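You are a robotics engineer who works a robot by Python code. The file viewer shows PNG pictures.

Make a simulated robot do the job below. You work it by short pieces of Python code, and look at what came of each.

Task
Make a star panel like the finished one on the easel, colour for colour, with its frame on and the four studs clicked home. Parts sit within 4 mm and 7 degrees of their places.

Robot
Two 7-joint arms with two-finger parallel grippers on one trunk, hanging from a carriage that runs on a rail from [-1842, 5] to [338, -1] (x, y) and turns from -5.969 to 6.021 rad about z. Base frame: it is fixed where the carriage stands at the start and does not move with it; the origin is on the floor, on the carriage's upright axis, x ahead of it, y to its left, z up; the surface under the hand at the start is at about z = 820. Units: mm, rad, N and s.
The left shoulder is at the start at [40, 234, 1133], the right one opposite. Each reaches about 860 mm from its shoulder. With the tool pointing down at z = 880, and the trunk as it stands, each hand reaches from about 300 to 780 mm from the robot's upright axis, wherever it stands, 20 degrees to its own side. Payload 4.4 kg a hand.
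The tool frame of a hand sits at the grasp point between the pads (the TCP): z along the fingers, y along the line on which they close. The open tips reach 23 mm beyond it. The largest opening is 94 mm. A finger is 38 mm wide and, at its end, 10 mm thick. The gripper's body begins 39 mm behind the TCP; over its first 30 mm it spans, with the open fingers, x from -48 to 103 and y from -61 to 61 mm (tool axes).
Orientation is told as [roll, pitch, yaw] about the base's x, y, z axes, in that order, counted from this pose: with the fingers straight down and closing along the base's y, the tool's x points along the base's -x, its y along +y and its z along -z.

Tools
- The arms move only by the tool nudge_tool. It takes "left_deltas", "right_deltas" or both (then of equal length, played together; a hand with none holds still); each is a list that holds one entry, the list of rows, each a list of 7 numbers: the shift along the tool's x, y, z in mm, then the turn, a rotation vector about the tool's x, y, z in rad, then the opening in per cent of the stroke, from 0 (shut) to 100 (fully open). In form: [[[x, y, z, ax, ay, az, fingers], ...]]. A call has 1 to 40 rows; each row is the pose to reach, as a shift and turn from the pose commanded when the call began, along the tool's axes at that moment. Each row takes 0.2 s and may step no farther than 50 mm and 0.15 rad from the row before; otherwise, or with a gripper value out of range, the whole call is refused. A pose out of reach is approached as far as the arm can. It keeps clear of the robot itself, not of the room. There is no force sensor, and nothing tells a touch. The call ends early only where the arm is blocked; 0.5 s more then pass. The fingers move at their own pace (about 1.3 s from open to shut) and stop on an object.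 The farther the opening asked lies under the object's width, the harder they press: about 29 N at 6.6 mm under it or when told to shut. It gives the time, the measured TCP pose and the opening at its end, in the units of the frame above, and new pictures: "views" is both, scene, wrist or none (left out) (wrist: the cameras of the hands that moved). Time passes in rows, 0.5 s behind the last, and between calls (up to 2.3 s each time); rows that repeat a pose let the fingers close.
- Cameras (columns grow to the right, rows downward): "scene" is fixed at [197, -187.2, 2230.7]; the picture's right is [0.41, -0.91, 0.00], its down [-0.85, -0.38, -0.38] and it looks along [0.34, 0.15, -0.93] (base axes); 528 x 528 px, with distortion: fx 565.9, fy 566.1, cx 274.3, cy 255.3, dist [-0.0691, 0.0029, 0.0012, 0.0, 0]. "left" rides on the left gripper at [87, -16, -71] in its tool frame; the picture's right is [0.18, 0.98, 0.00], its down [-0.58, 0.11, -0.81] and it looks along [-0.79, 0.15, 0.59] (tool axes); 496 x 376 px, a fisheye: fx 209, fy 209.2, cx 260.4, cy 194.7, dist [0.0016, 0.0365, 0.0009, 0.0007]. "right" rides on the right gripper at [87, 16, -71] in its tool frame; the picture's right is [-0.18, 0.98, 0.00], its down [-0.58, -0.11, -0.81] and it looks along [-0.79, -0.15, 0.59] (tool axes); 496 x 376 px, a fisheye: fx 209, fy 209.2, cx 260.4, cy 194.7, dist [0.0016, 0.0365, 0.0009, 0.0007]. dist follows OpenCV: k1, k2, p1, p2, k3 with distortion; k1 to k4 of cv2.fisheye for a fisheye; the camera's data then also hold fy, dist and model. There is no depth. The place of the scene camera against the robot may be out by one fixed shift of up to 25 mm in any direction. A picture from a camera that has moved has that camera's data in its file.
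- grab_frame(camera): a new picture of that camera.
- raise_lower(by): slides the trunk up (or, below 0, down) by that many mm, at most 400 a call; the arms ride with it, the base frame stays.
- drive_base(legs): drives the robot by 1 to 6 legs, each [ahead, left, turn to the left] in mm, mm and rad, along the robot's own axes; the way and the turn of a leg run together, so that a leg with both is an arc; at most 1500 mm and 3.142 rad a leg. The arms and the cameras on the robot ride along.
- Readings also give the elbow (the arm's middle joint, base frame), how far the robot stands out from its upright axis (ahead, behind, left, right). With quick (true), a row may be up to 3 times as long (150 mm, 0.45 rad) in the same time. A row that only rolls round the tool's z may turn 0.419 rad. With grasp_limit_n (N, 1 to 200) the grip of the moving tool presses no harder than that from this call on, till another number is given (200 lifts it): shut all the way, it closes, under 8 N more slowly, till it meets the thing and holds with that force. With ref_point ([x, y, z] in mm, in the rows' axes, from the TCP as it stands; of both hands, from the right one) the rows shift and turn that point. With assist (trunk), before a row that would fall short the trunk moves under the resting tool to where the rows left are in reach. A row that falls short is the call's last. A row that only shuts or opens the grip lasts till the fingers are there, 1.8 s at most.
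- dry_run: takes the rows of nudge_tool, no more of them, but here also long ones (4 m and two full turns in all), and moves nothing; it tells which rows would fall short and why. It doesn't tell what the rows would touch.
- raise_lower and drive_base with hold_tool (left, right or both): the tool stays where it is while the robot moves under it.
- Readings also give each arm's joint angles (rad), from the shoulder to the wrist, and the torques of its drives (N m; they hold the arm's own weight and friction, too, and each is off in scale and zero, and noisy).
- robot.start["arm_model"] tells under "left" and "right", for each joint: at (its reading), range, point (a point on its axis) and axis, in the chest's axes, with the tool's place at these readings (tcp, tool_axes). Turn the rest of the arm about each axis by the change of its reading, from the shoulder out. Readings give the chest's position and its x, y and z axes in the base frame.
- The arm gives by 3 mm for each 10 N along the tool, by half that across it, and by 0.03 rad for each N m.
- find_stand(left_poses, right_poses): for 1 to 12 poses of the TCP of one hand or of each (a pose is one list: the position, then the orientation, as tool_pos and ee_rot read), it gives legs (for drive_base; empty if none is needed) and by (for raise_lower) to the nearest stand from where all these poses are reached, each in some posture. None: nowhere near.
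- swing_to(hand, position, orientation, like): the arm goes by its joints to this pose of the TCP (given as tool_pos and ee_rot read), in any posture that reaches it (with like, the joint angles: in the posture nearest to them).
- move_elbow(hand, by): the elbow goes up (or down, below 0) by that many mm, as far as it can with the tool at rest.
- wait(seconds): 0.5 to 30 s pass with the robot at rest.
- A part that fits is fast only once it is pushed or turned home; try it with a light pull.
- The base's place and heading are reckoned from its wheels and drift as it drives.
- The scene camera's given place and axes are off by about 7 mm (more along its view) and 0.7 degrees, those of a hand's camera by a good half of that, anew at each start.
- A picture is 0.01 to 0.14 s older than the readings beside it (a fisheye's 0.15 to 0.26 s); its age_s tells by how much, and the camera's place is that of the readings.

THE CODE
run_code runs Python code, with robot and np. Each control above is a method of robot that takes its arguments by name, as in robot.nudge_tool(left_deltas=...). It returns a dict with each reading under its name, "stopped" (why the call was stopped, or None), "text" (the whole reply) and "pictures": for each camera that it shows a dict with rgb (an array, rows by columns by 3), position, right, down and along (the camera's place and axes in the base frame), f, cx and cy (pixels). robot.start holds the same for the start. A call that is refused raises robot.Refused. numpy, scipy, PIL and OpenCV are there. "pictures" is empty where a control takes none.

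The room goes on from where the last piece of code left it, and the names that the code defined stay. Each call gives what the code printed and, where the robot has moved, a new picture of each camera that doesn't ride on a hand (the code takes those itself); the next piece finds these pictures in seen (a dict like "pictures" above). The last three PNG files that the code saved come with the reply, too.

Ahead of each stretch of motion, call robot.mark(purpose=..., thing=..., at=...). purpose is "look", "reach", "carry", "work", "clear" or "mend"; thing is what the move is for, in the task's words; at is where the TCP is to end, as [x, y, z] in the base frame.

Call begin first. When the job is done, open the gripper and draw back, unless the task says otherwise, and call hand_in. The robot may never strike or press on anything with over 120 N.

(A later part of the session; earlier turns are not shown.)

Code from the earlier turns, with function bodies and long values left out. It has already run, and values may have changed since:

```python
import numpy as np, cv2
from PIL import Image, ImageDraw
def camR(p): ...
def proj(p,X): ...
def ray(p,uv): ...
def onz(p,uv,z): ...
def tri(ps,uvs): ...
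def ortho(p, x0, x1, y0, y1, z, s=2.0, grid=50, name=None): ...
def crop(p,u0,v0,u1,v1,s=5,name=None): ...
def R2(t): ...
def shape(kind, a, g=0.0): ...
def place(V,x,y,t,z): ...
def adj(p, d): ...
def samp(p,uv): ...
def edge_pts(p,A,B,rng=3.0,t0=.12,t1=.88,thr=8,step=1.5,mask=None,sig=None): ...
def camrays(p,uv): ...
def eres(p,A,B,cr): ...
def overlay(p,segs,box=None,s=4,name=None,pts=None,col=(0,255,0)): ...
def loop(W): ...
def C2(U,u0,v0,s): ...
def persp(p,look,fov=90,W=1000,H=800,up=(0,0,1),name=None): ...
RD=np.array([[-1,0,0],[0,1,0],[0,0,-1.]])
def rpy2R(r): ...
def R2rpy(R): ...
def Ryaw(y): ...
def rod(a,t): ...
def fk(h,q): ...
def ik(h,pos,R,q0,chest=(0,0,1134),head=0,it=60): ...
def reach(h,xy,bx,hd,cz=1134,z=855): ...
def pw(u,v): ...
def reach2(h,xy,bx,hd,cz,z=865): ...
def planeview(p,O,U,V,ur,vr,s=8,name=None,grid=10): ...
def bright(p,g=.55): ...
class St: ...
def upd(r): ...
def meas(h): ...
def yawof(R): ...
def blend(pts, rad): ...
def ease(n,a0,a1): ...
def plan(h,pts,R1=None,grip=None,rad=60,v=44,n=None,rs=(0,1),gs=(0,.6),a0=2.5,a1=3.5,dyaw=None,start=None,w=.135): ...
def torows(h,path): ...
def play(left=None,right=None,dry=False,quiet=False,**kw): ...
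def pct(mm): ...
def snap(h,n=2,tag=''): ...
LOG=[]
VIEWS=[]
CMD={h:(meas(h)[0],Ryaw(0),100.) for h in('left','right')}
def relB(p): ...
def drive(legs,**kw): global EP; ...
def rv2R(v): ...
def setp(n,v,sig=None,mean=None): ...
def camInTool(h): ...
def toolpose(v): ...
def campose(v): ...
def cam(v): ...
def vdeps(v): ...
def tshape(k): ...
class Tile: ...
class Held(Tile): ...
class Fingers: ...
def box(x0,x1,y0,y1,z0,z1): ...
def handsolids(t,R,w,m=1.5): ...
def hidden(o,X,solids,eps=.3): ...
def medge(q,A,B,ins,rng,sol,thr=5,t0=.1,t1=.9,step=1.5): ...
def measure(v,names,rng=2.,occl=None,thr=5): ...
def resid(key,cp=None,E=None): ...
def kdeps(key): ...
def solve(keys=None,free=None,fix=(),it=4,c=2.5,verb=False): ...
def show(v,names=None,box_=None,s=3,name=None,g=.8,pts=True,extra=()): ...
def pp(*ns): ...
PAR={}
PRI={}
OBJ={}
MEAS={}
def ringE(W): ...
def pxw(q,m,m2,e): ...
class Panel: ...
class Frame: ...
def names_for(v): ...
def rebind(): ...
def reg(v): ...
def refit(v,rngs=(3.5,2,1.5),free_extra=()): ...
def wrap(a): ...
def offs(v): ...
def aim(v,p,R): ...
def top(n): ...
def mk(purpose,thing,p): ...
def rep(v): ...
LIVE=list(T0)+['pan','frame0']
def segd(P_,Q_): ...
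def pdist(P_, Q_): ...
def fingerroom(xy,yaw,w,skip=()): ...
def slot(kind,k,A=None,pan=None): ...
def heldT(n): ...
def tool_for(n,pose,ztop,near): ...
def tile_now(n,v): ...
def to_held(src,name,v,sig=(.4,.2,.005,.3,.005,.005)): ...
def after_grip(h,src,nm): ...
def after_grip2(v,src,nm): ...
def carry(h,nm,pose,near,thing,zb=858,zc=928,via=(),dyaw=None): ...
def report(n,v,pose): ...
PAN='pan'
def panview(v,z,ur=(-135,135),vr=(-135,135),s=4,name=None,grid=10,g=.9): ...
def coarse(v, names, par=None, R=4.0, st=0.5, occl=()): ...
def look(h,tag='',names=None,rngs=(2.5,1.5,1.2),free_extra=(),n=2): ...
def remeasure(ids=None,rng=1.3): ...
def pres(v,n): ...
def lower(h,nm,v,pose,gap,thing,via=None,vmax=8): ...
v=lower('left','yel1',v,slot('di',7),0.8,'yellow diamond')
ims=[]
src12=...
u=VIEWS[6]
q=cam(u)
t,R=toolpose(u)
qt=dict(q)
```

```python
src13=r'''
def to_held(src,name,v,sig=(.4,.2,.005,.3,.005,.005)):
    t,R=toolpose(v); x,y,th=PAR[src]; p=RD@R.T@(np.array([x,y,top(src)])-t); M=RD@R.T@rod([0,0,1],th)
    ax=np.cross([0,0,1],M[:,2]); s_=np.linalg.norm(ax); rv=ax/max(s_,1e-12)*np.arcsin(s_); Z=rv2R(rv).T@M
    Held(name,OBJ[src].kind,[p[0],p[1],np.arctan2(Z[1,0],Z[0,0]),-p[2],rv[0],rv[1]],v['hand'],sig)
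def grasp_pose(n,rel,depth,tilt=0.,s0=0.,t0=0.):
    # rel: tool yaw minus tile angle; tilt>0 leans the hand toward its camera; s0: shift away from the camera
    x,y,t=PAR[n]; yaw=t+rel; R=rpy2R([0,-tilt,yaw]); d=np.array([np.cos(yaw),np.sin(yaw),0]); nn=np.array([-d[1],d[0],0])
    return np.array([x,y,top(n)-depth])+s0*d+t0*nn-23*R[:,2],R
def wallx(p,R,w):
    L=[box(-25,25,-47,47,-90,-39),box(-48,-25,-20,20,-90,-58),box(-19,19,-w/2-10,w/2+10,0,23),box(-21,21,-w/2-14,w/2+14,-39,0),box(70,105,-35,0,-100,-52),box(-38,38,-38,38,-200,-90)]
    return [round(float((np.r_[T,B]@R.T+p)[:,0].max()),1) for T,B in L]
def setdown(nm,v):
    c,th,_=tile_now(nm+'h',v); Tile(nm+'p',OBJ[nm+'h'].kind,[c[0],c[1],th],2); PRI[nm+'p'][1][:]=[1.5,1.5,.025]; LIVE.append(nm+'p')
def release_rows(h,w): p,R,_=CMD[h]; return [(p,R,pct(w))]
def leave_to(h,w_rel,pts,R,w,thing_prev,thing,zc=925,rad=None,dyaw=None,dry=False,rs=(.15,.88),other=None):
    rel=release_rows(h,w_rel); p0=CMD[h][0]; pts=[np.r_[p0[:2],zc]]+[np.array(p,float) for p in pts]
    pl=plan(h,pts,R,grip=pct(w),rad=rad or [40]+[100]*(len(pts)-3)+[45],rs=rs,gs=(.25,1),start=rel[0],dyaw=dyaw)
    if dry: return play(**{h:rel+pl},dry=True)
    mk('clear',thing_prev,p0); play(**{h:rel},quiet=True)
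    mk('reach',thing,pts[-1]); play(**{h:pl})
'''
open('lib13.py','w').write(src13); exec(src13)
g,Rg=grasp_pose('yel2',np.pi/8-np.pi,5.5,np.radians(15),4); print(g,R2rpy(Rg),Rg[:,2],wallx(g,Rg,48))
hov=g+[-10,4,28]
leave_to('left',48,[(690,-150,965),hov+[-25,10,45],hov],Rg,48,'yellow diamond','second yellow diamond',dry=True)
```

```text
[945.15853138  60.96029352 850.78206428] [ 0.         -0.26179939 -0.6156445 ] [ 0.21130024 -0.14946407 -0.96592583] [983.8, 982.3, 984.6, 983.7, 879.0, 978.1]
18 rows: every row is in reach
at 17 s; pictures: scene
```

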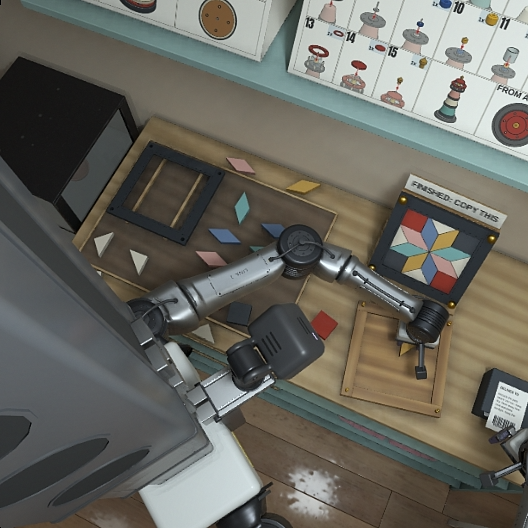

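```python
src14=r'''
def inpanel(): return [n for n in LIVE if type(OBJ[n]).__name__=='Tile' and OBJ[n].sup==2]
def release(h,nm,v,w,thing,pose):
    setdown(nm,v); mk('clear',thing,CMD[h][0]); play(**{h:release_rows(h,w)},quiet=True)
    v=look(h,'released '+nm,free_extra=[nm+'p']); rep(v); pres(v,nm+'p'); SLOT[nm+'p']=pose; status([nm+'p']); return v
def status(ns=None):
    for n in ns or inpanel():
        pose=slot(*SLOT[n]); m={'di':np.pi,'sq':np.pi/2,'tr':2*np.pi}[OBJ[n].kind]; d=PAR[n]-pose
        print(' ',n,SLOT[n],'off uv',(R2(-PAR[PAN][2])@d[:2]).round(2),'deg',np.degrees((d[2]+m/2)%m-m/2).round(2))
def travel(h,pts,R,w,thing,zc=925,rad=None,dyaw=None,dry=False,rs=(.15,.88),purpose='reach',only=False):
    p0=CMD[h][0]; pts=[np.r_[p0[:2],zc]]+[np.array(p,float) for p in pts]
    pl=plan(h,pts,R,grip=pct(w),rad=rad or [40]+[100]*(len(pts)-3)+[45],rs=rs,gs=(.25,1),dyaw=dyaw)
    if only: return pl
    if dry: return play(**{h:pl},dry=True)
    mk(purpose,thing,pts[-1]); play(**{h:pl})
def hoverlook(h,n,R=6):
    v=look(h,'hover '+n,[k for k in LIVE if k!=n]); v['names'].append(n); old=PAR[n].copy()
    c=coarse(v,[n],par=n,R=R,occl=v['names']); print('coarse',c)
    refit(v,free_extra=[n]); rep(v); pres(v,n); print(n,'moved',(PAR[n]-old).round(3)); return v
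'''
open('lib14.py','w').write(src14); exec(src14); SLOT={}
v=release('left','yel1',v,48,'yellow diamond',('di',7))
travel('left',[(690,-150,965),hov+[-25,10,45],hov],Rg,48,'second yellow diamond')
v=hoverlook('left','yel2')
show(v,v['names']+['tray'],(0,0,496,260),3,'a.png')
```

```text
view 17 released yel1 tool [ 648.43 -358.76  867.38] rpy [0.0033 0.0019 0.1827] vs reading [-0.97 -0.66 -0.92] vs cmd [ 0.68  0.68 -2.19] [5.8 7.5 2.8] n 70 med 0.54 out 3
(17, 'yel1p') [0 4 1 2 3] [-0.08  0.16  0.08  0.04  0.04]
  yel1p ('di', 7) off uv [-0.48 -0.58] deg -0.36
left 17 rows t 22.1 pos [936.7  66.5 877.6] rpy [-0.001, -0.25, -0.612] w 47.9 err [ 1.5  1.5 -1.2] [ 6.  10.2  3.4] q [1.396, 1.094, -1.609, 1.475, 1.414, -1.136, 0.384]
coarse (array([ 2.5, -1. ]), np.float64(0.8231609784549607))
view 18 hover yel2 tool [935.08  67.13 876.2 ] rpy [-0.002  -0.25   -0.6125] vs reading [-1.62  0.63 -1.4 ] vs cmd [-0.08  2.17 -2.58] [ 5.2 10.7  2.6] n 18 med 1.21 out 1
(18, 'yel2') [0 4 1 2 3] [ 0.07 -0.48 -0.    0.21 -0.04]
yel2 moved [ 0.137 -0.143 -0.001]
at 22 s; pictures: scene, a.png
```

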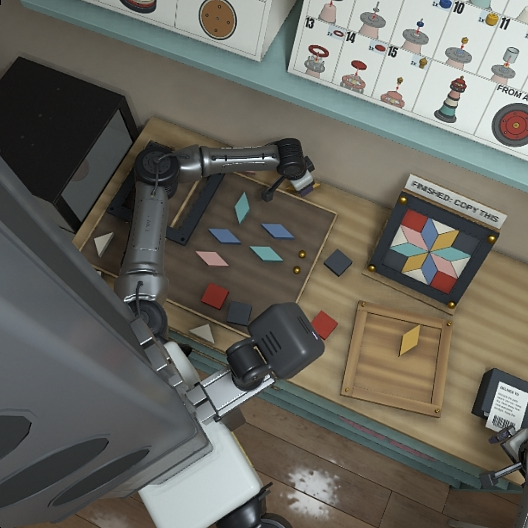

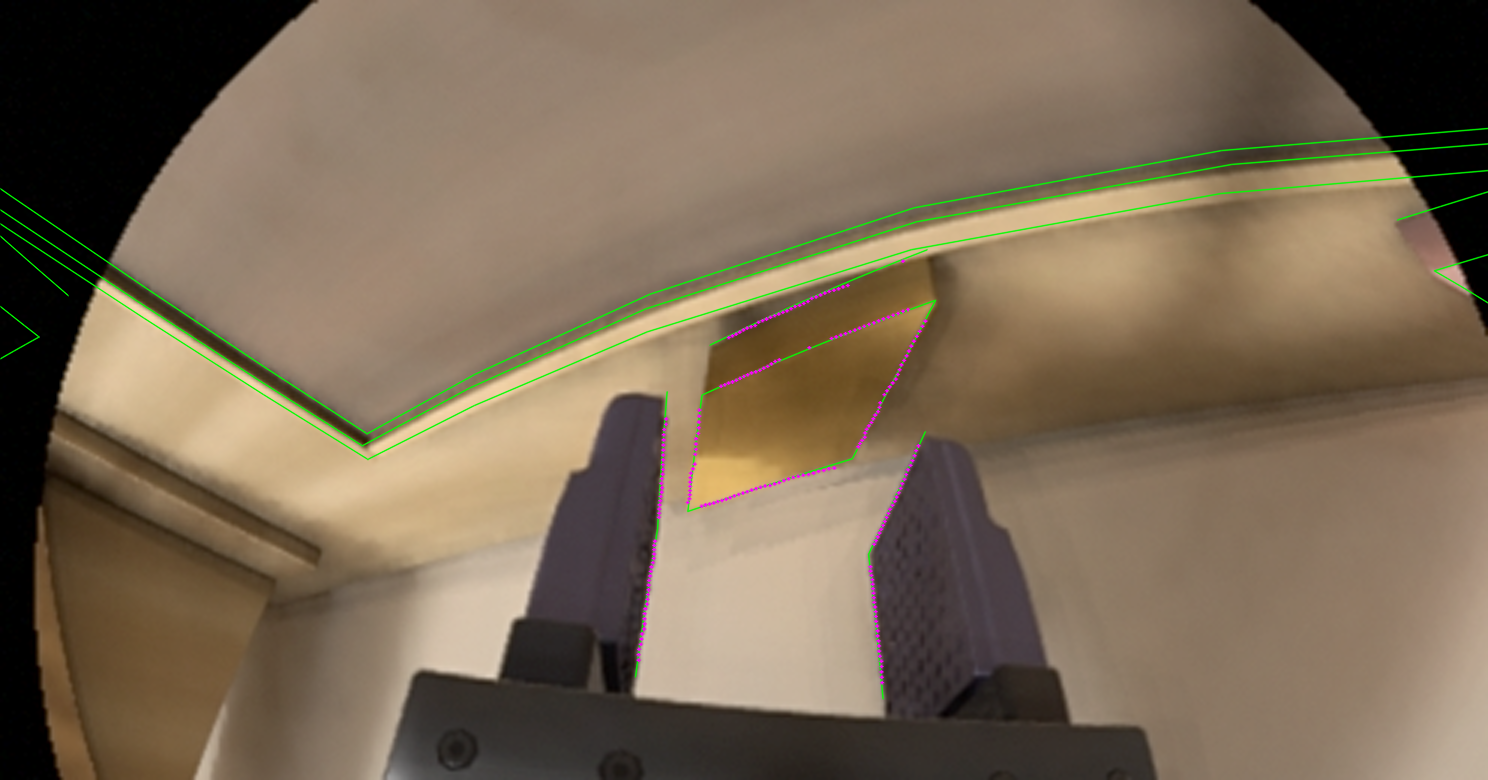

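```python
v['names']=['yel2','pink2','tray','Fleft']; PAR['tray'][1]+=1.3
for k in list(MEAS):
    if k[1]=='tray' and k[0] in(12,13,14,9,15,16): MEAS.pop(k); VIEWS[k[0]]['names']=[n for n in VIEWS[k[0]]['names'] if n!='tray']
for r in(2.5,1.5): measure(v,v['names'],r); solve(it=2,verb=True)
rep(v); pres(v,'yel2'); pres(v,'tray'); pp('tray','yel2','pink2','zs','m_left')
Image.fromarray(np.vstack([ortho(cam(v),880,1010,-80,220,z,5,10) for z in(PAR['zs'][0],831)])).save('a.png')
```

```text
n 1254 median|r| 0.42 >3: 0.012
n 1254 median|r| 0.42 >3: 0.011
view 18 hover yel2 tool [935.5   67.09 876.44] rpy [-0.0019 -0.2501 -0.6124] vs reading [-1.2   0.59 -1.16] vs cmd [ 0.34  2.13 -2.35] [ 5.2 10.6  2.7] n 28 med 0.81 out 1
(18, 'yel2') [0 4 1 2 3] [ 0.11 -0.35 -0.    0.17 -0.03]
(18, 'tray') [ 6 10  3  7 11] [ 0.23 -0.17  0.08 -0.22  0.37]
tray [493.0375 912.4345 -61.6503 532.4955   0.0001   5.3586   3.8778] +- [0.4399 0.5048 0.3768 0.856  0.0012 0.1656 0.2158]
yel2 [947.2238  59.6971   2.1318] +- [0.4248 0.3908 0.0023]
pink2 [936.658  251.3262   1.4511] +- [0.4692 0.5432 0.005 ]
zs [819.1457 826.9882 837.2246] +- [0.3595 0.3643 0.365 ]
m_left [ 0.3299 -1.2287  2.8685  0.0012  0.004  -0.0021] +- [0.3005 0.1008 0.2896 0.0006 0.0006 0.0005]
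at 22 s; pictures: a.png
```

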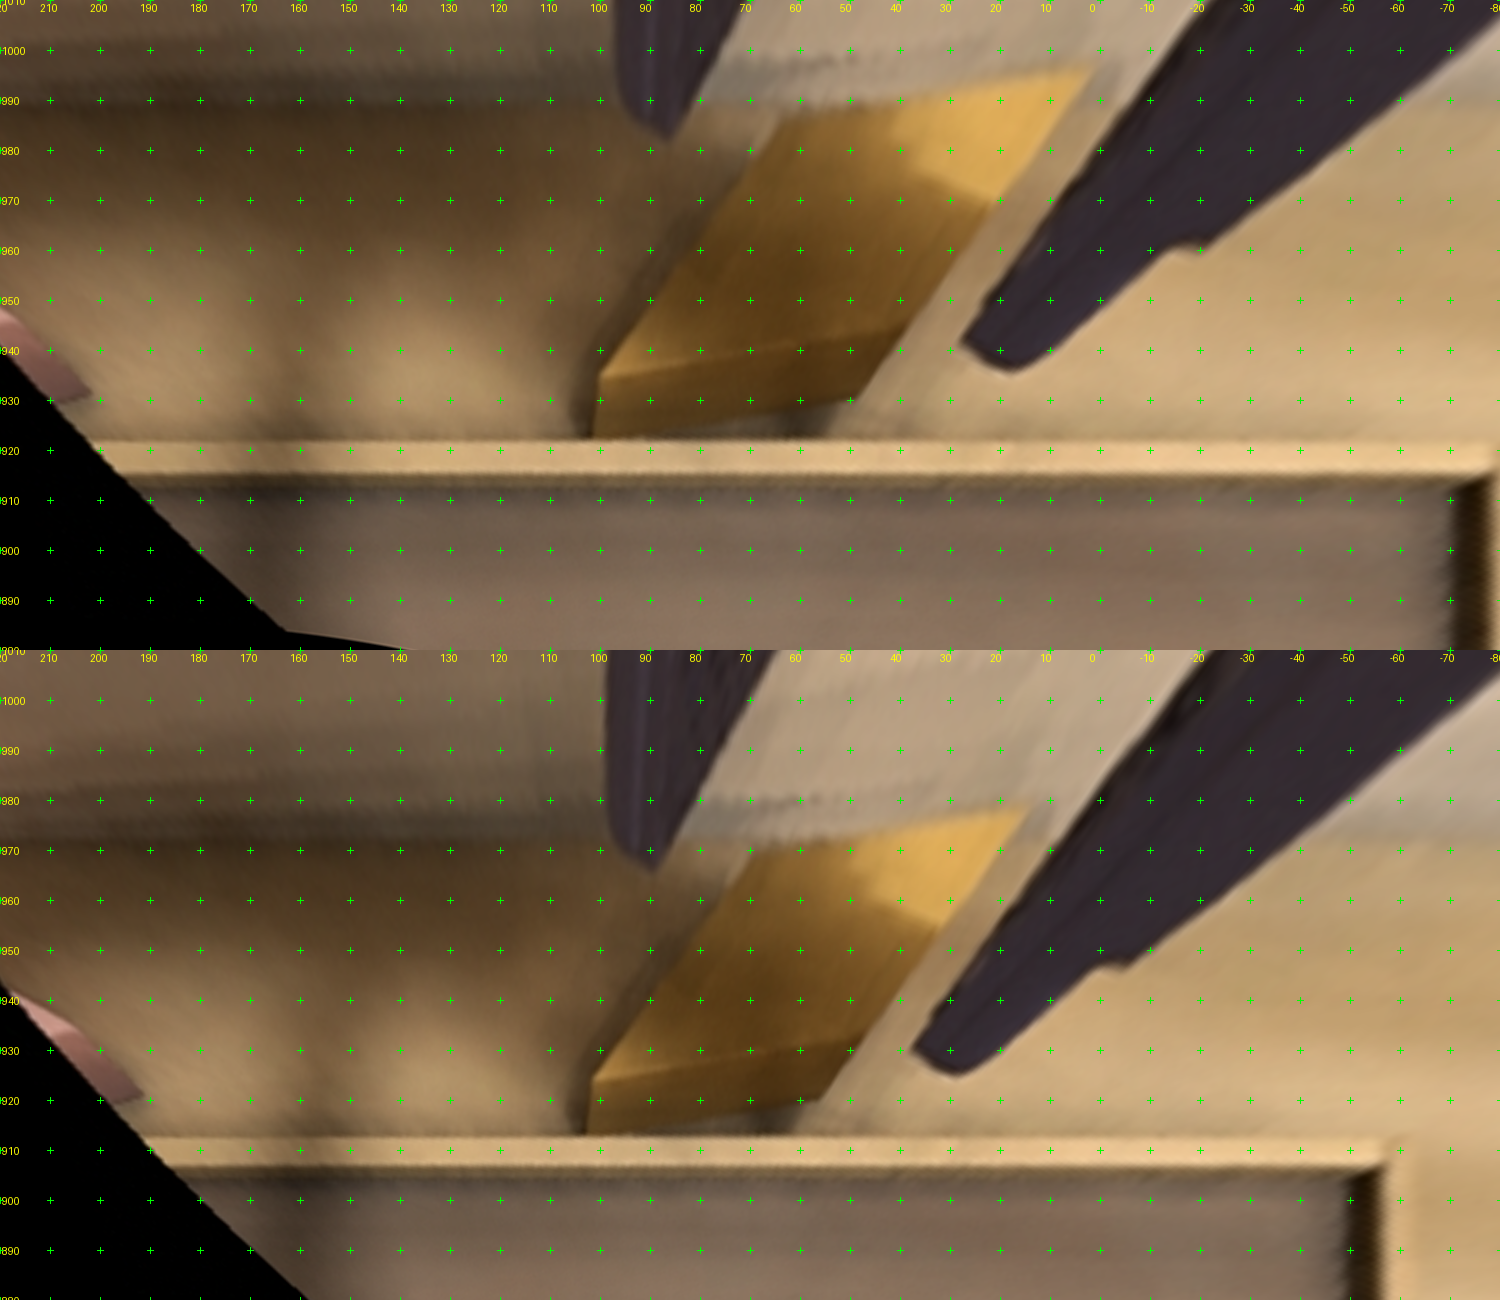

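```python
src15=r'''
def grip(h,v,n,nm,g,Rg,wc,thing,w=None,vmax=10,limit=None):
    g,Rg=aim(v,g,Rg); p0=CMD[h][0]
    pl=plan(h,[np.r_[g[:2],max(g[2]+14,p0[2]-10)],g],Rg,grip=None if w is None else pct(w),rad=6,v=vmax,rs=(0,.5),a0=1.3,a1=2.5)
    pl+=[(g,Rg,pct(wc))]
    mk('reach',thing,g); play(**{h:pl})
    return after_grip(h,n,nm)
'''
open('lib15.py','w').write(src15); exec(src15)
g,Rg=grasp_pose('yel2',np.pi/8-np.pi,5.5,np.radians(15),4.5); print(wallx(g,Rg,48))
v=grip('left',v,'yel2','yel2',g,Rg,34.5,'second yellow diamond')
show(v,v['names'],(100,40,400,260),5,'a.png')
```

```text
[984.7, 983.2, 985.5, 984.6, 879.9, 979.0]
left 6 rows t 24.1 pos [945.7  59.2 851.9] rpy [-0.004, -0.27, -0.622] w 37.6 err [ 0.   0.8 -1.4] [-2.6  6.1 -3.3] q [1.347, 1.058, -1.607, 1.412, 1.403, -1.072, 0.358]
view 19 grip yel2 tool [945.87  59.21 850.64] rpy [-0.004  -0.2679 -0.621 ] vs reading [ 0.17  0.01 -1.26] vs cmd [ 0.17  0.8  -2.71] [-1.5  7.8 -2.3] n 12 med 0.5 out 2
held [-2.441 -0.14   2.754 16.29   0.004  0.268] moved [ 0.12  -1.795  0.001] res [ 0.   0.4  3.9 -3.6  0.5  0.4  0.5 -0.7]
at 24 s; pictures: scene, a.png
```

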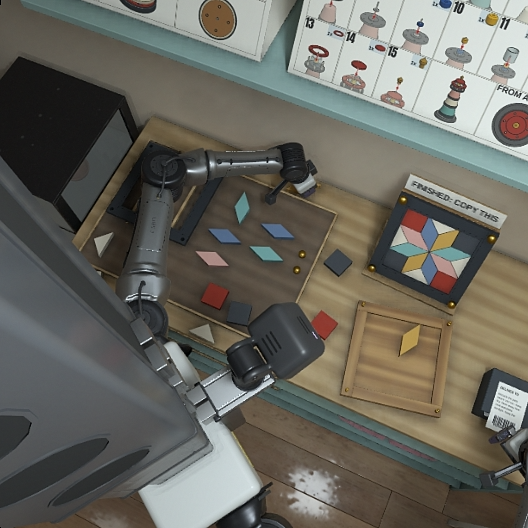

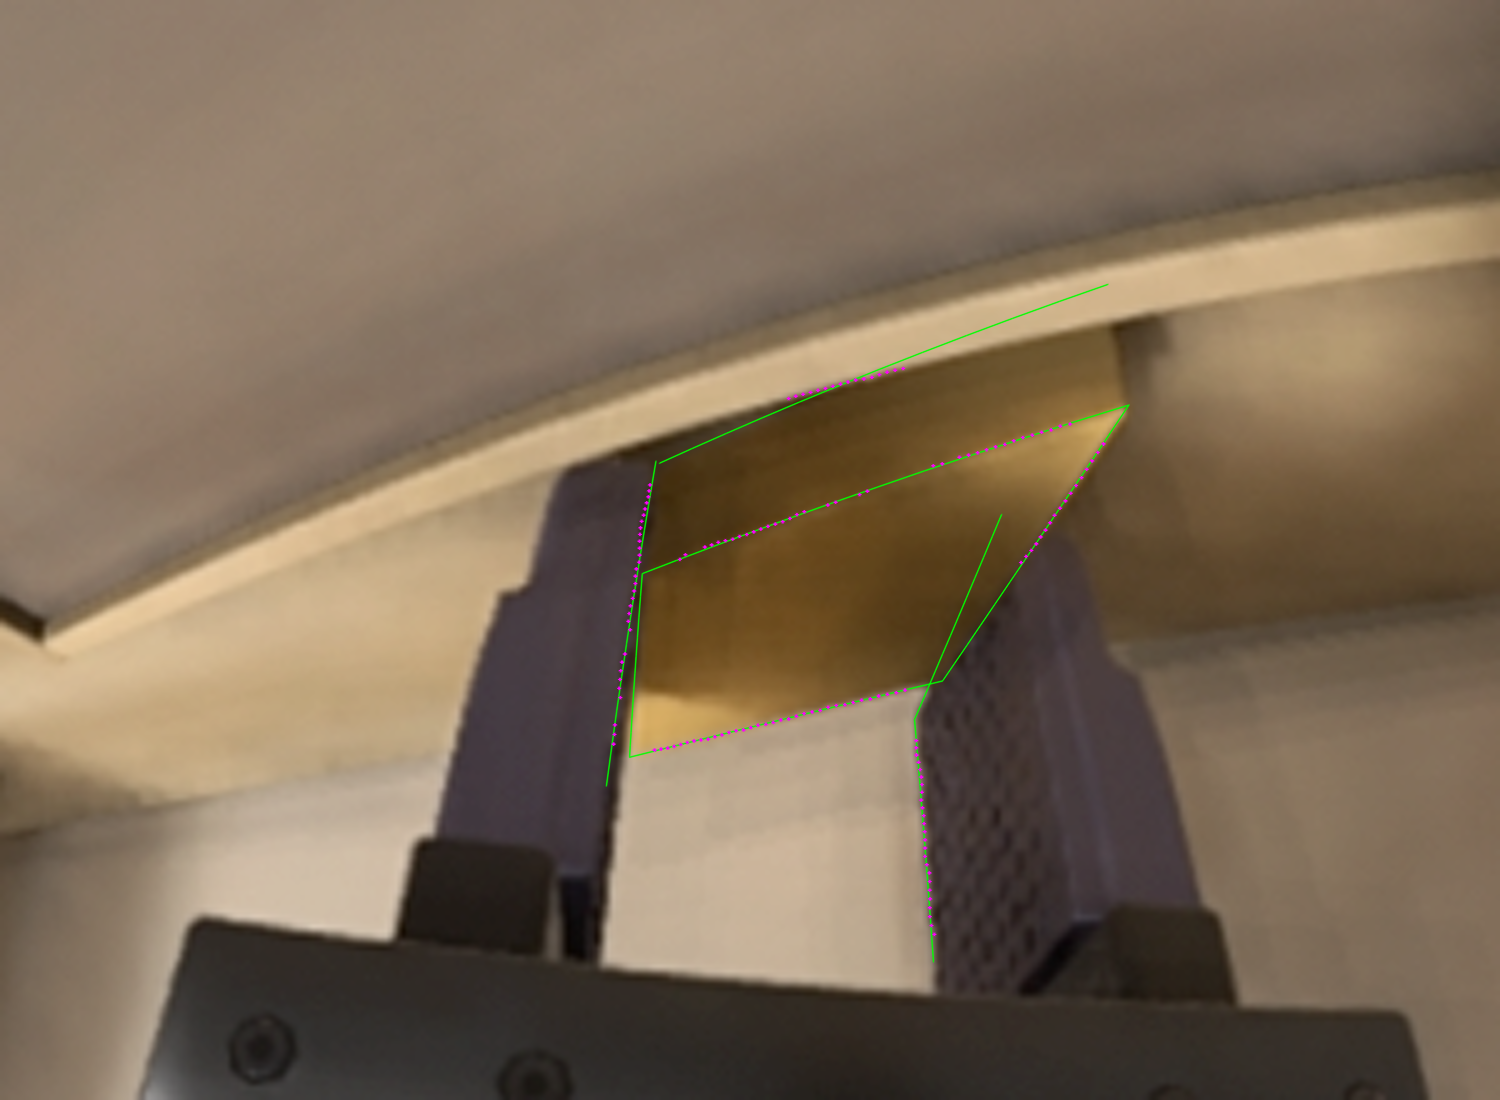

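```python
v=carry('left','yel2',slot('di',3),np.radians(11),'second yellow diamond',via=[(760,-50,935)],zc=930)
show(v,None,(0,0,496,260),3,'a.png'); pres(v,'pan'); pres(v,'yel1p')
```

```text
left 18 rows t 28.1 pos [ 548.9 -337.   888.3] rpy [-0.003, -0.269, 0.187] w 38.0 err [ 1.8  0.2 -1.2] [ 1.2 -0.9  1.7] q [1.391, 0.003, -1.623, 1.541, 1.192, -1.691, 2.306]
view 20 hover place yel2 tool [ 547.86 -337.38  888.36] rpy [-0.0022 -0.2704  0.186 ] vs reading [-1.04 -0.38  0.06] vs cmd [ 0.76 -0.13 -1.13] [ 2.2 -2.1  0.9] n 90 med 0.41 out 3
held [-1.712 -0.267  2.755 16.377 -0.001  0.28 ] res [-0.8 -3.1  0.6  0.1 -0.2 -1.  -0.8 -0.1]
tile off [ 1.53 -0.08] deg 0.03 bottom over floor 19.76 tilt [0.0085 0.0048]
(20, 'pan') [ 0  4  8  1 13  5  2  6 10  3  7 11] [ 0.03 -0.02  0.05  0.07 -0.64  0.11  0.03 -0.    0.03  0.3  -0.07  0.04]
(20, 'yel1p') no edges
at 28 s; pictures: scene, a.png
```

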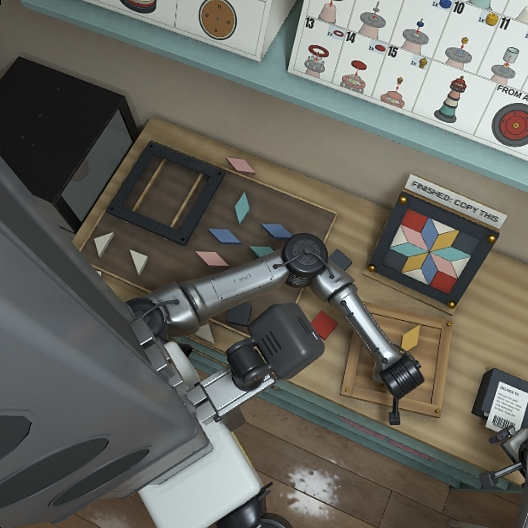

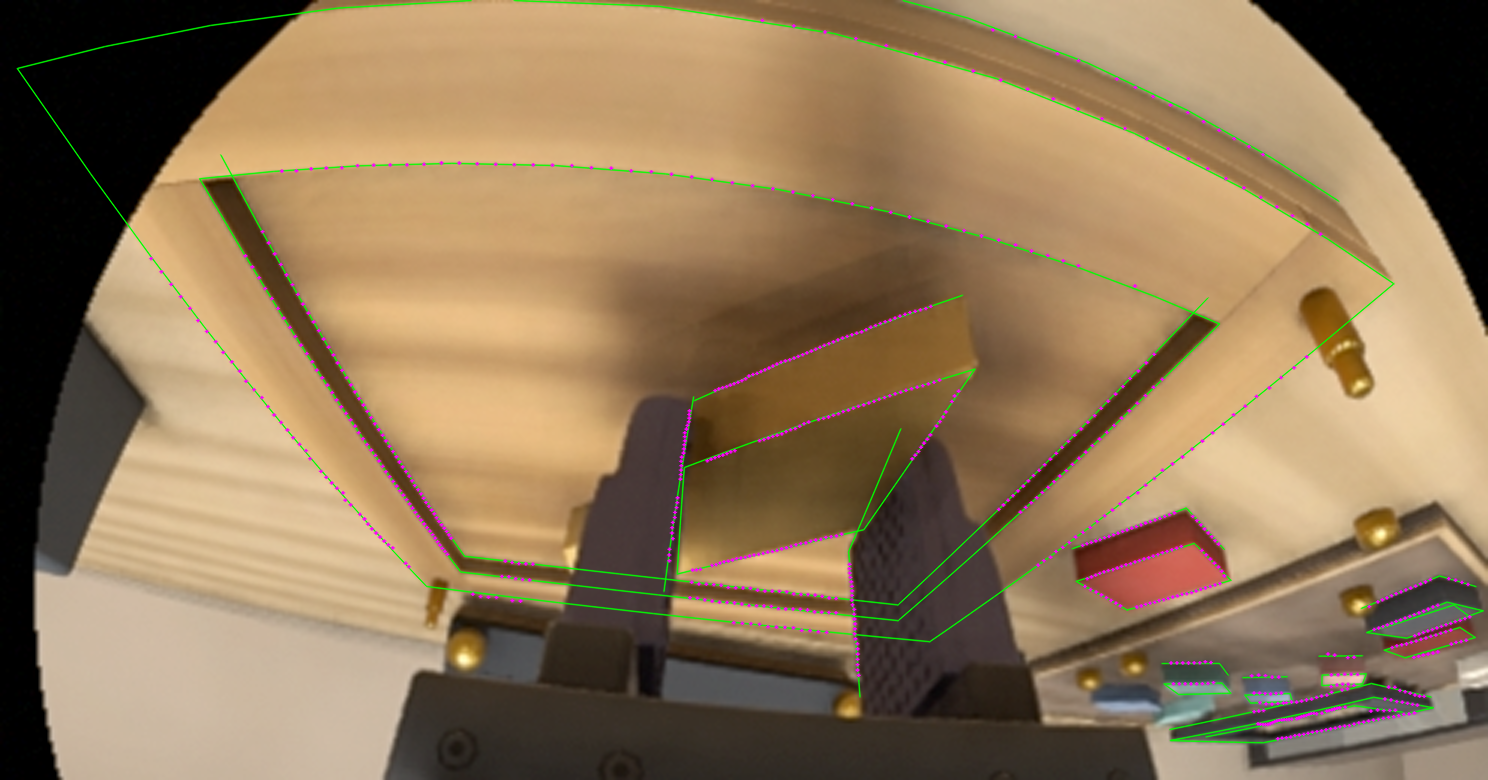

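```python
PRI['yel2h'][1][:]=[1.5,.2,.005,1.,.006,.05]
refit(v,(2,1.5,1.2),['yel2h']); rep(v); report('yel2h',v,slot('di',3)); pp('yel2h')
show(v,['yel2h','Fleft'],(190,70,360,230),7,'a.png',pts=False)
```

```text
view 20 hover place yel2 tool [ 547.86 -337.38  888.36] rpy [-0.0022 -0.2704  0.186 ] vs reading [-1.04 -0.38  0.06] vs cmd [ 0.76 -0.13 -1.13] [ 2.2 -2.1  1. ] n 90 med 0.4 out 2
held [-1.681 -0.211  2.759 16.406 -0.003  0.284] res [ 0.3 -1.8  0.5  0.4 -0.  -0.2 -0.  -0.2]
tile off [ 1.56 -0.02] deg 0.25 bottom over floor 19.74 tilt [0.0128 0.0077]
yel2h [-1.6808 -0.2113  2.7586 16.4059 -0.0031  0.2843] +- [0.2177 0.1502 0.0042 0.2708 0.0045 0.0034]
at 28 s; pictures: a.png
```

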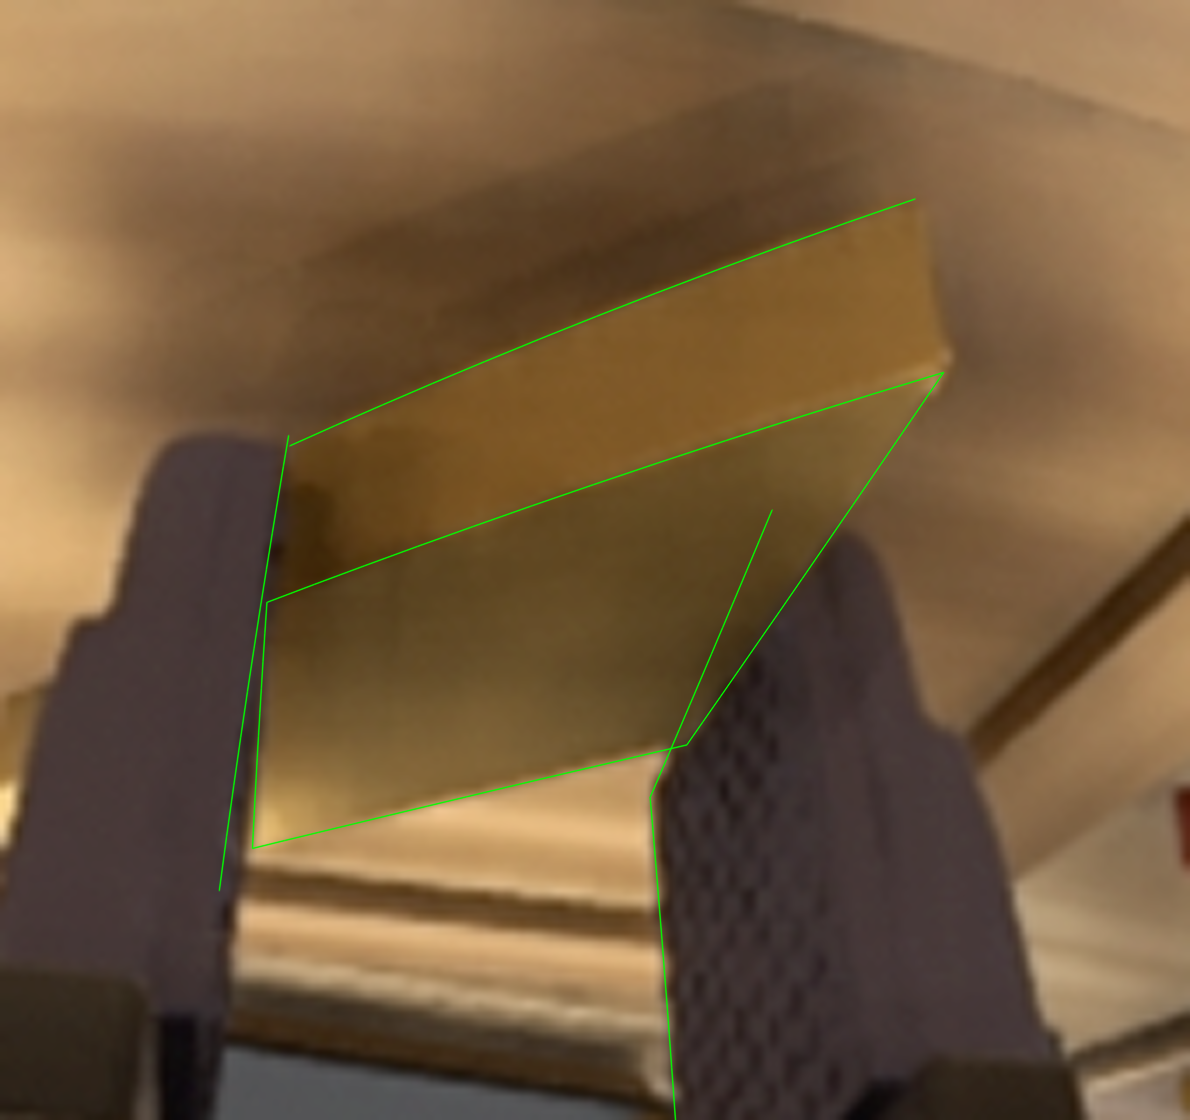

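```python
v=lower('left','yel2',v,slot('di',3),1.0,'second yellow diamond')
show(v,None,(0,0,496,260),3,'a.png')
```

```text
left 5 rows t 29.3 pos [ 546.2 -335.5  869.9] rpy [0.008, -0.275, 0.185] w 38.0 err [ 0.9  1.8 -0.8] [5.  7.9 7.1] q [1.381, -0.007, -1.658, 1.527, 1.189, -1.67, 2.313]
view 21 low yel2 tool [ 545.2  -336.74  871.34] rpy [ 0.0087 -0.276   0.1826] vs reading [-1.   -1.24  1.44] vs cmd [-0.13  0.6   0.63] [5.9 7.  4.9] n 82 med 0.57 out 4
held [-1.673 -0.237  2.759 16.372 -0.004  0.285] res [-1.3  0.3  0.3 -0.1  0.8 -0.6 -0.  -0.1]
tile off [-1.04  0.78] deg 0.22 bottom over floor 2.76 tilt [ 0.0095 -0.0023]
at 29 s; pictures: scene, a.png
```

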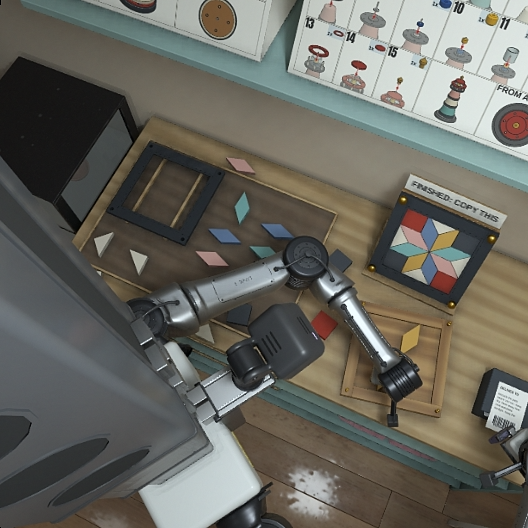

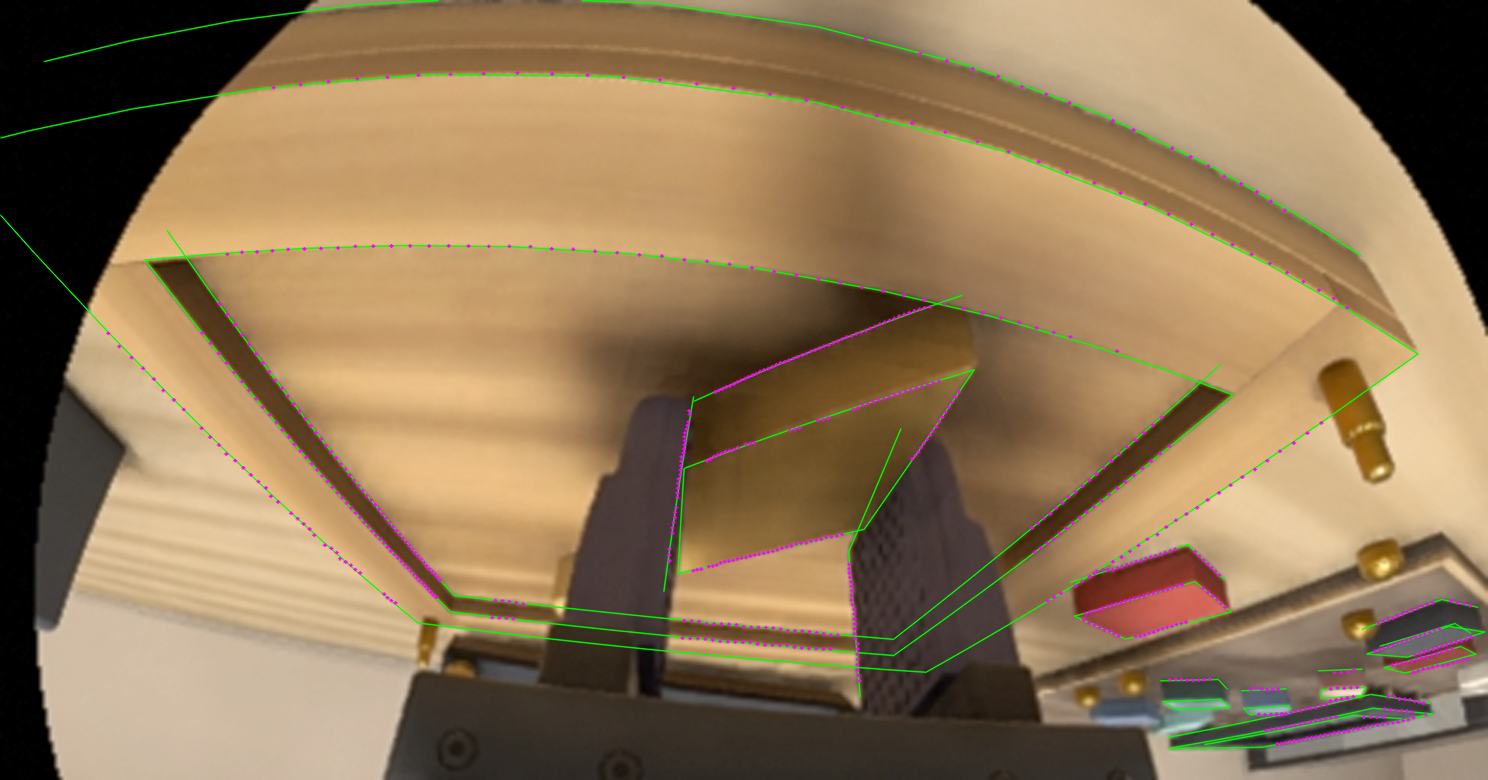

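```python
src16=r'''
def fine(h,nm,v,pose,gap,thing,rot=False,n=2):
    hn=nm+'h'; c,th,_=tile_now(hn,v); p0,R0,g=CMD[h]; m={'di':np.pi,'sq':np.pi/2,'tr':2*np.pi}[OBJ[hn].kind]
    d=np.r_[pose[:2],PAR['zs'][2]+gap+PAR['size'][3]]-c; R=rod([0,0,1],-((th-pose[2]+m/2)%m-m/2))@R0 if rot else R0
    pl=[(p0+d*[1,1,(i+1)/n],R,g) for i in range(n)]
    mk('carry',thing,p0+d); play(**{h:pl})
    v=look(h,'fine '+nm,LIVE+[hn],free_extra=[hn]); rep(v); report(hn,v,pose); return v
'''
open('lib16.py','w').write(src16); exec(src16)
v=fine('left','yel2',v,slot('di',3),0.6,'second yellow diamond')
```

```text
left 2 rows t 29.9 pos [ 547.1 -338.6  870.3] rpy [0.007, -0.275, 0.185] w 38.0 err [ 0.7 -0.5  1.8] [4.1 7.8 6.8] q [1.381, -0.009, -1.658, 1.518, 1.187, -1.667, 2.306]
view 22 fine yel2 tool [ 546.55 -337.36  869.13] rpy [ 0.0077 -0.2754  0.1831] vs reading [-0.55  1.24 -1.17] vs cmd [0.17 0.76 0.59] [4.9 7.5 5.1] n 82 med 0.5 out 7
held [-1.632 -0.259  2.758 16.39  -0.004  0.285] res [-1.1  3.1  0.1 -0.9  0.5 -0.3  0.2 -0.2]
tile off [0.35 0.13] deg 0.18 bottom over floor 0.55 tilt [ 0.0098 -0.0017]
at 30 s; pictures: scene
```

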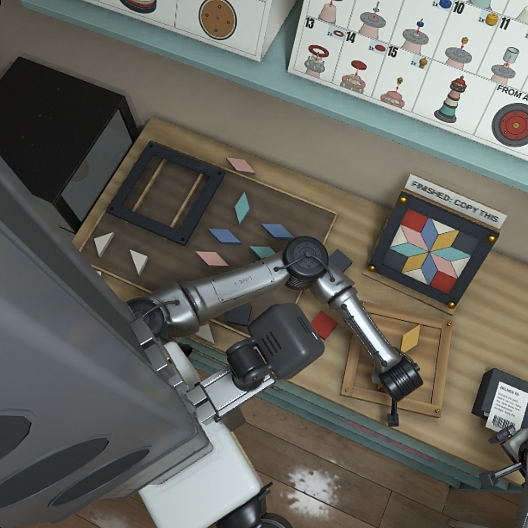

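```python
v=release('left','yel2',v,48,'second yellow diamond',('di',3))
g,Rg=grasp_pose('pink2',-np.pi/8,2.7,0,-7); print(g,wallx(g,Rg,48))
hov=g+[-6,0,17]
travel('left',[(740,60,965),hov+[-20,-10,60],hov],Rg,48,'pink diamond')
LIVE.append('tray')
v=hoverlook('left','pink2')
show(v,v['names'],(0,0,496,260),3,'a.png')
```

```text
view 23 released yel2 tool [ 546.95 -338.08  866.52] rpy [ 0.0067 -0.2746  0.1834] vs reading [-0.45 -0.38 -1.08] vs cmd [ 0.57  0.04 -2.03] [3.7 8.1 5.1] n 88 med 0.69 out 8
(23, 'yel2p') [0 4 1 2 3] [-0.35  0.31 -0.11 -0.21 -0.06]
  yel2p ('di', 3) off uv [ 1.42 -0.67] deg -0.36
[933.22598267 245.22532443 854.58250125] [986.4, 974.2, 972.2, 976.6, 929.4, 985.0]
left 21 rows t 35.3 pos [929.2 246.8 870.7] rpy [0.005, 0.002, 1.056] w 47.6 err [ 2.   1.6 -0.9] [ 0.7  5.3 -2.4] q [1.225, 1.316, -1.429, 1.361, 1.529, -1.37, 1.677]
coarse (array([0.5, 0. ]), np.float64(1.1228589249929015))
view 24 hover pink2 tool [925.59 246.16 871.93] rpy [0.0034 0.0018 1.0569] vs reading [-3.61 -0.64  1.23] vs cmd [-1.63  0.93  0.34] [ 0.   3.8 -1.5] n 42 med 0.93 out 3
(24, 'pink2') [0 1 5 2 3] [-0.25 -0.17 -0.21 -0.09 -0.21]
pink2 moved [ 0.323  0.105 -0.   ]
at 35 s; pictures: scene, a.png
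```

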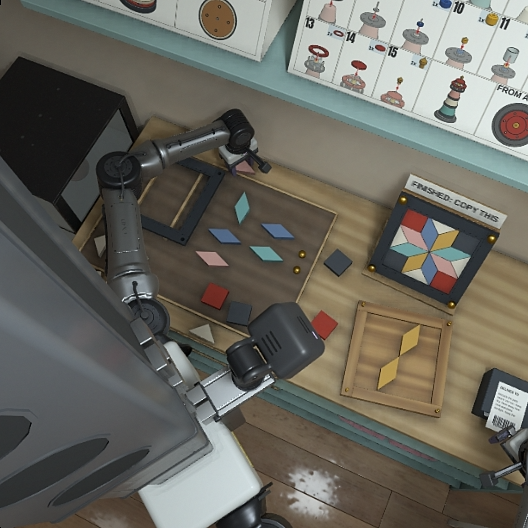

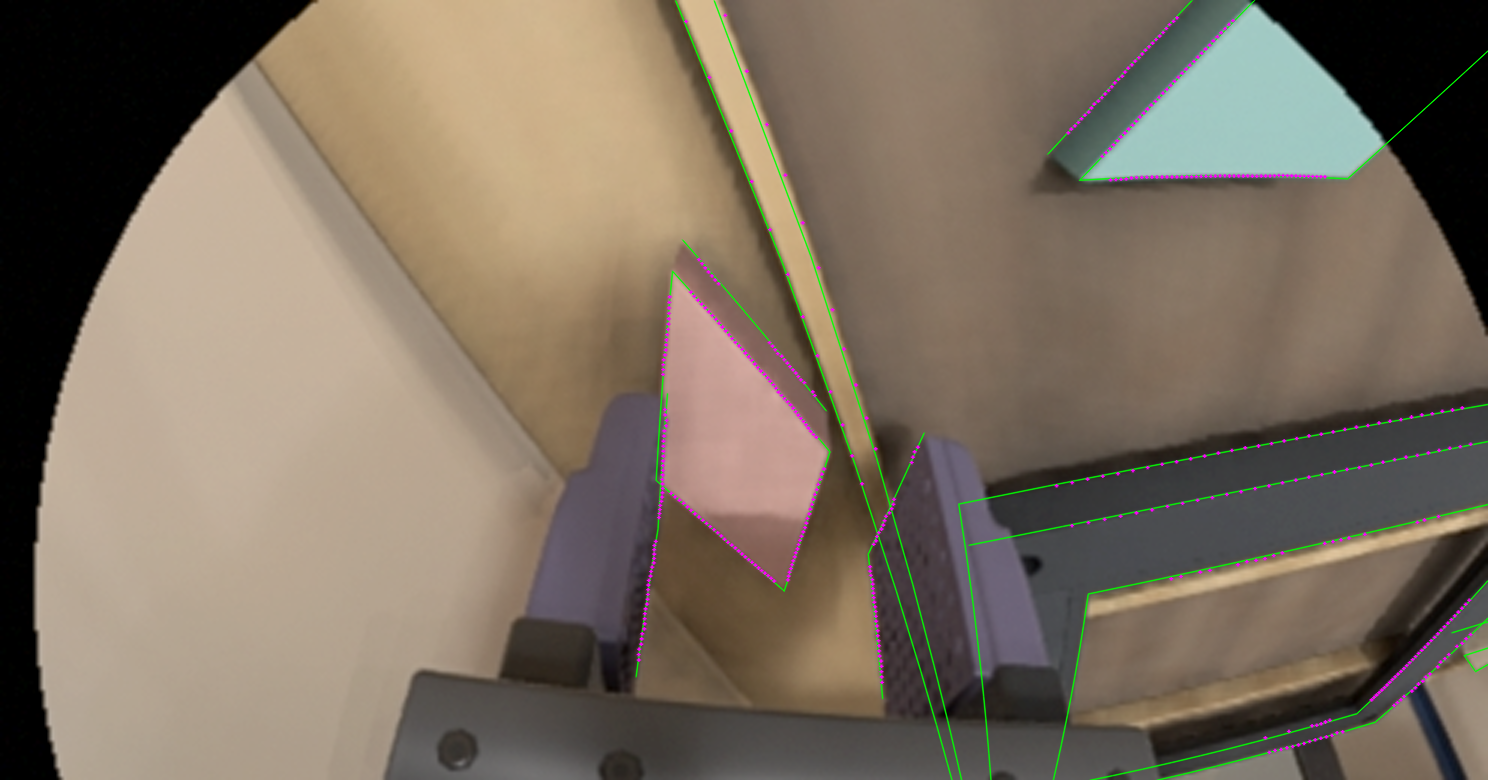

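```python
for r in(1.5,1.3): remeasure(range(15,30),r); solve(it=2,verb=True)
for u in VIEWS:
    if u['hand']=='left' and 'names' in u: print(u['id'],u['tag'],PAR['v%d'%u['id']][:3].round(2),(PAR['v%d'%u['id']][3:]*1e3).round(1),'vs cmd',offs(u)[0].round(2),'rd-cmd',(u['tool'][0]-u['cmd'][0]).round(1))
pp('m_left','zs','size','fing','tray','pink2','pan','pdim','fdim','frame0'); status(); pres(v,'pink2'); pres(v,'tray'); pres(v,'Fleft')
for p,r in LOG[-8:]: print(r['clock'],r['chest position'],r['left_tool_pos'],p['left'][0].round(1),r['left_joint torques'])
```

```text
n 1648 median|r| 0.47 >3: 0.021
n 1644 median|r| 0.46 >3: 0.019
0 start [ 0.51 -0.49  0.53] [-0.1  1.1  0.8] vs cmd [-0.86  1.42  0.32] rd-cmd [0. 0. 0.]
3 predrive [-0.53  0.51  0.25] [ 0.5 -1.8 -0.2] vs cmd [-0.14  1.82 -0.08] rd-cmd [ 2.  -0.4 -0.5]
6 B [ 2.42 -0.73  0.26] [ 0.7 -1.9 -1.9] vs cmd [-1.16  0.99  0.07] rd-cmd [-3.6  2.  -0.3]
9 hover yel1 [0.32 0.59 1.84] [-0.4  1.   2.2] vs cmd [1.31 0.8  0.33] rd-cmd [ 1.4 -0.2 -1.4]
12 grip yel1 [ 0.92  0.68 -0.64] [-0.7 -0.2  0.5] vs cmd [7.86 1.   7.36] rd-cmd [7.3 0.2 7.8]
13 hover yel1c [-0.1  -0.8   0.71] [-0.1 -0.3 -0.9] vs cmd [-0.68 -1.31  0.7 ] rd-cmd [-0.2 -0.5 -0.1]
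14 grip yel1 [1.01 0.76 0.05] [-0.3 -0.2 -0.5] vs cmd [ 0.33  0.9  -0.39] rd-cmd [-0.6  0.1 -0.6]
15 hover place yel1 [ 0.27 -0.74  0.36] [0.6 0.9 0.1] vs cmd [ 1.12  0.78 -0.69] rd-cmd [ 0.8  1.6 -1.2]
16 low yel1 [-0.41 -0.27 -0.97] [0.4 1.1 0.1] vs cmd [ 1.33  0.45 -1.9 ] rd-cmd [ 1.7  1.  -1.1]
17 released yel1 [-0.5  -0.17 -0.93] [0.  1.4 0.1] vs cmd [ 1.23  0.84 -2.05] rd-cmd [ 1.7  1.3 -1.3]
18 hover yel2 [-0.42  0.79 -0.93] [0.2 0.5 0.5] vs cmd [ 1.05  2.11 -2.18] rd-cmd [ 1.5  1.5 -1.2]
19 grip yel2 [-0.05  0.2  -0.98] [ 0.2  0.9 -0. ] vs cmd [ 0.14  0.77 -2.27] rd-cmd [ 0.   0.8 -1.4]
20 hover place yel2 [-0.91 -0.12  0.23] [ 1.2 -0.5  0.9] vs cmd [ 1.05  0.04 -1.08] rd-cmd [ 1.8  0.2 -1.2]
21 low yel2 [-0.47 -0.9   1.16] [ 0.7 -1.  -0.6] vs cmd [0.18 0.78 0.66] rd-cmd [ 0.9  1.8 -0.8]
22 fine yel2 [-0.53  1.32 -1.24] [ 0.5 -0.3 -0.4] vs cmd [0.49 0.94 0.61] rd-cmd [ 0.7 -0.5  1.8]
23 released yel2 [-0.22 -0.05 -1.21] [ 0.3 -0.5 -0. ] vs cmd [ 0.89  0.21 -2.01] rd-cmd [ 1.   0.4 -0.9]
24 hover pink2 [-2.54 -0.42  1.07] [-0.4 -1.2  0.4] vs cmd [-0.73  1.11  0.44] rd-cmd [ 2.   1.6 -0.9]
m_left [ 0.6317 -1.189   2.6364  0.001   0.0031 -0.0015] +- [0.2396 0.0876 0.2653 0.0004 0.0005 0.0004]
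zs [819.2872 827.2287 837.2978] +- [0.3089 0.3139 0.3104]
size [54.5747 54.0136 54.2672 15.1958] +- [0.0563 0.0622 0.2427 0.0417]
fing [18.8607 23.085   0.5414] +- [0.298  0.2396 0.0638]
tray [493.5796 913.001  -61.5476 533.2712  -0.0004   5.4348   3.9724] +- [0.39   0.3725 0.3194 0.7753 0.001  0.124  0.1911]
pink2 [937.9193 251.4211   1.449 ] +- [0.3692 0.3911 0.0018]
pan [ 599.886  -347.3889    0.1901] +- [0.28   0.2212 0.0007]
pdim [122.4077  95.9616   7.3903] +- [0.1084 0.0871 0.0429]
fdim [122.936   91.7969  12.9784] +- [0.1708 0.1932 0.1908]
frame0 [769.0108 398.9739  -0.0016 851.5574  -0.0029   0.0015] +- [0.4246 0.4577 0.0016 0.35   0.0008 0.0009]
  yel1p ('di', 7) off uv [-0.54 -0.55] deg -0.32
  yel2p ('di', 3) off uv [ 1.4  -0.66] deg -0.42
(24, 'pink2') [0 1 5 2 3] [-0.13 -0.09 -0.15 -0.08 -0.19]
(24, 'tray') [3 7] [ 0.12 -0.33]
(24, 'Fleft') [0 1 3 4] [ 0.35 -0.1   0.14 -0.25]
18.2 [197.2, 0.3, 1133.7] [649.4, -358.1, 868.3] [ 647.7 -359.4  869.6] [24.62, -1.36, 7.19, 0.74, 0.04, 0.02, 0.03]
22.1 [197.5, -0.3, 1137.7] [936.7, 66.5, 877.6] [935.2  65.  878.8] [18.91, 1.71, 8.58, 0.65, -0.05, 0.21, 0.03]
24.1 [197.5, -0.4, 1137.7] [945.7, 59.2, 851.9] [945.7  58.4 853.3] [19.04, 2.97, 8.33, 0.23, 0.0, 0.28, 0.03]
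28.1 [197.4, -0.4, 1136.0] [548.9, -337.0, 888.3] [ 547.1 -337.2  889.5] [21.89, -2.13, 8.15, 1.46, -0.19, -0.09, 0.01]
29.3 [198.5, -0.9, 1135.1] [546.2, -335.5, 869.9] [ 545.3 -337.3  870.7] [21.94, -1.58, 7.81, 1.87, -0.2, -0.11, 0.11]
29.9 [198.6, -0.8, 1135.2] [547.1, -338.6, 870.3] [ 546.4 -338.1  868.5] [19.67, -2.34, 6.9, 0.69, -0.31, 0.3, -0.05]
30.7 [198.6, -0.9, 1135.1] [547.4, -337.7, 867.6] [ 546.4 -338.1  868.5] [22.62, -2.57, 7.63, 1.81, -0.13, -0.23, 0.03]
35.3 [197.9, 0.3, 1139.3] [929.2, 246.8, 870.7] [927.2 245.2 871.6] [15.16, 6.08, 7.37, 0.14, -0.06, -0.04, 0.03]
at 35 s; pictures: none, as the robot has not moved
```

```python
r=robot.grab_frame(camera='left'); print(r['text'],r['taken'])
print([(u['id'],u['age_s']) for u in VIEWS if u['hand']=='left'])
p=r['pictures']['left']; print(np.abs(p['rgb'].astype(float)-v['rgb']).mean(),p['position'],v['position'])
print([(round(r_['clock'],2),r_['left_joint torques'][0]) for _,r_ in LOG])
print(LOG[-3][1].keys()); print(LOG[-3][1]['text'][:300])
```

```text
taken 
[(0, 0.223), (3, 0.222), (6, 0.221), (9, 0.23), (10, 0.23), (12, 0.229), (13, 0.228), (14, 0.227), (15, 0.208), (16, 0.207), (17, 0.223), (18, 0.205), (19, 0.22), (20, 0.218), (21, 0.218), (22, 0.217), (23, 0.217), (24, 0.215)]
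9.453089253031344 [899.1 162.9 943.4] [899.1 162.9 943.4]
[(2.3, 14.55), (6.0, 15.0), (7.7, 6.36), (9.2, 13.4), (11.4, 13.79), (16.1, 25.37), (17.5, 24.5), (18.2, 24.62), (22.1, 18.91), (24.1, 19.04), (28.1, 21.89), (29.3, 21.94), (29.9, 19.67), (30.7, 22.62), (35.3, 15.16)]
dict_keys(['stopped', 'text', 'clock', 'left_tool_pos', 'left_ee_rot', 'left_gripper_width', 'left_joint angles', 'left_joint torques', 'left_elbow', 'right_tool_pos', 'right_ee_rot', 'right_gripper_width', 'right_joint angles', 'right_joint torques', 'right_elbow', "left joints allow a turn about the tool's z of", 'trunk travel left (down, up)', 'robot x, y, heading', 'stands out', 'chest position', 'chest axes'])
clock: 29.9
left_tool_pos: [547.1, -338.6, 870.3]
left_ee_rot: [0.007, -0.275, 0.185]
left_gripper_width: 38.0
left_joint angles: [1.381, -0.009, -1.658, 1.518, 1.187, -1.667, 2.306]
left_joint torques: [19.67, -2.34, 6.9, 0.69, -0.31, 0.3, -0.05]
left_elbow: [645.7, -57.0, 1061.0]
right_tool_pos: [
at 35 s; pictures: none, as the robot has not moved
```

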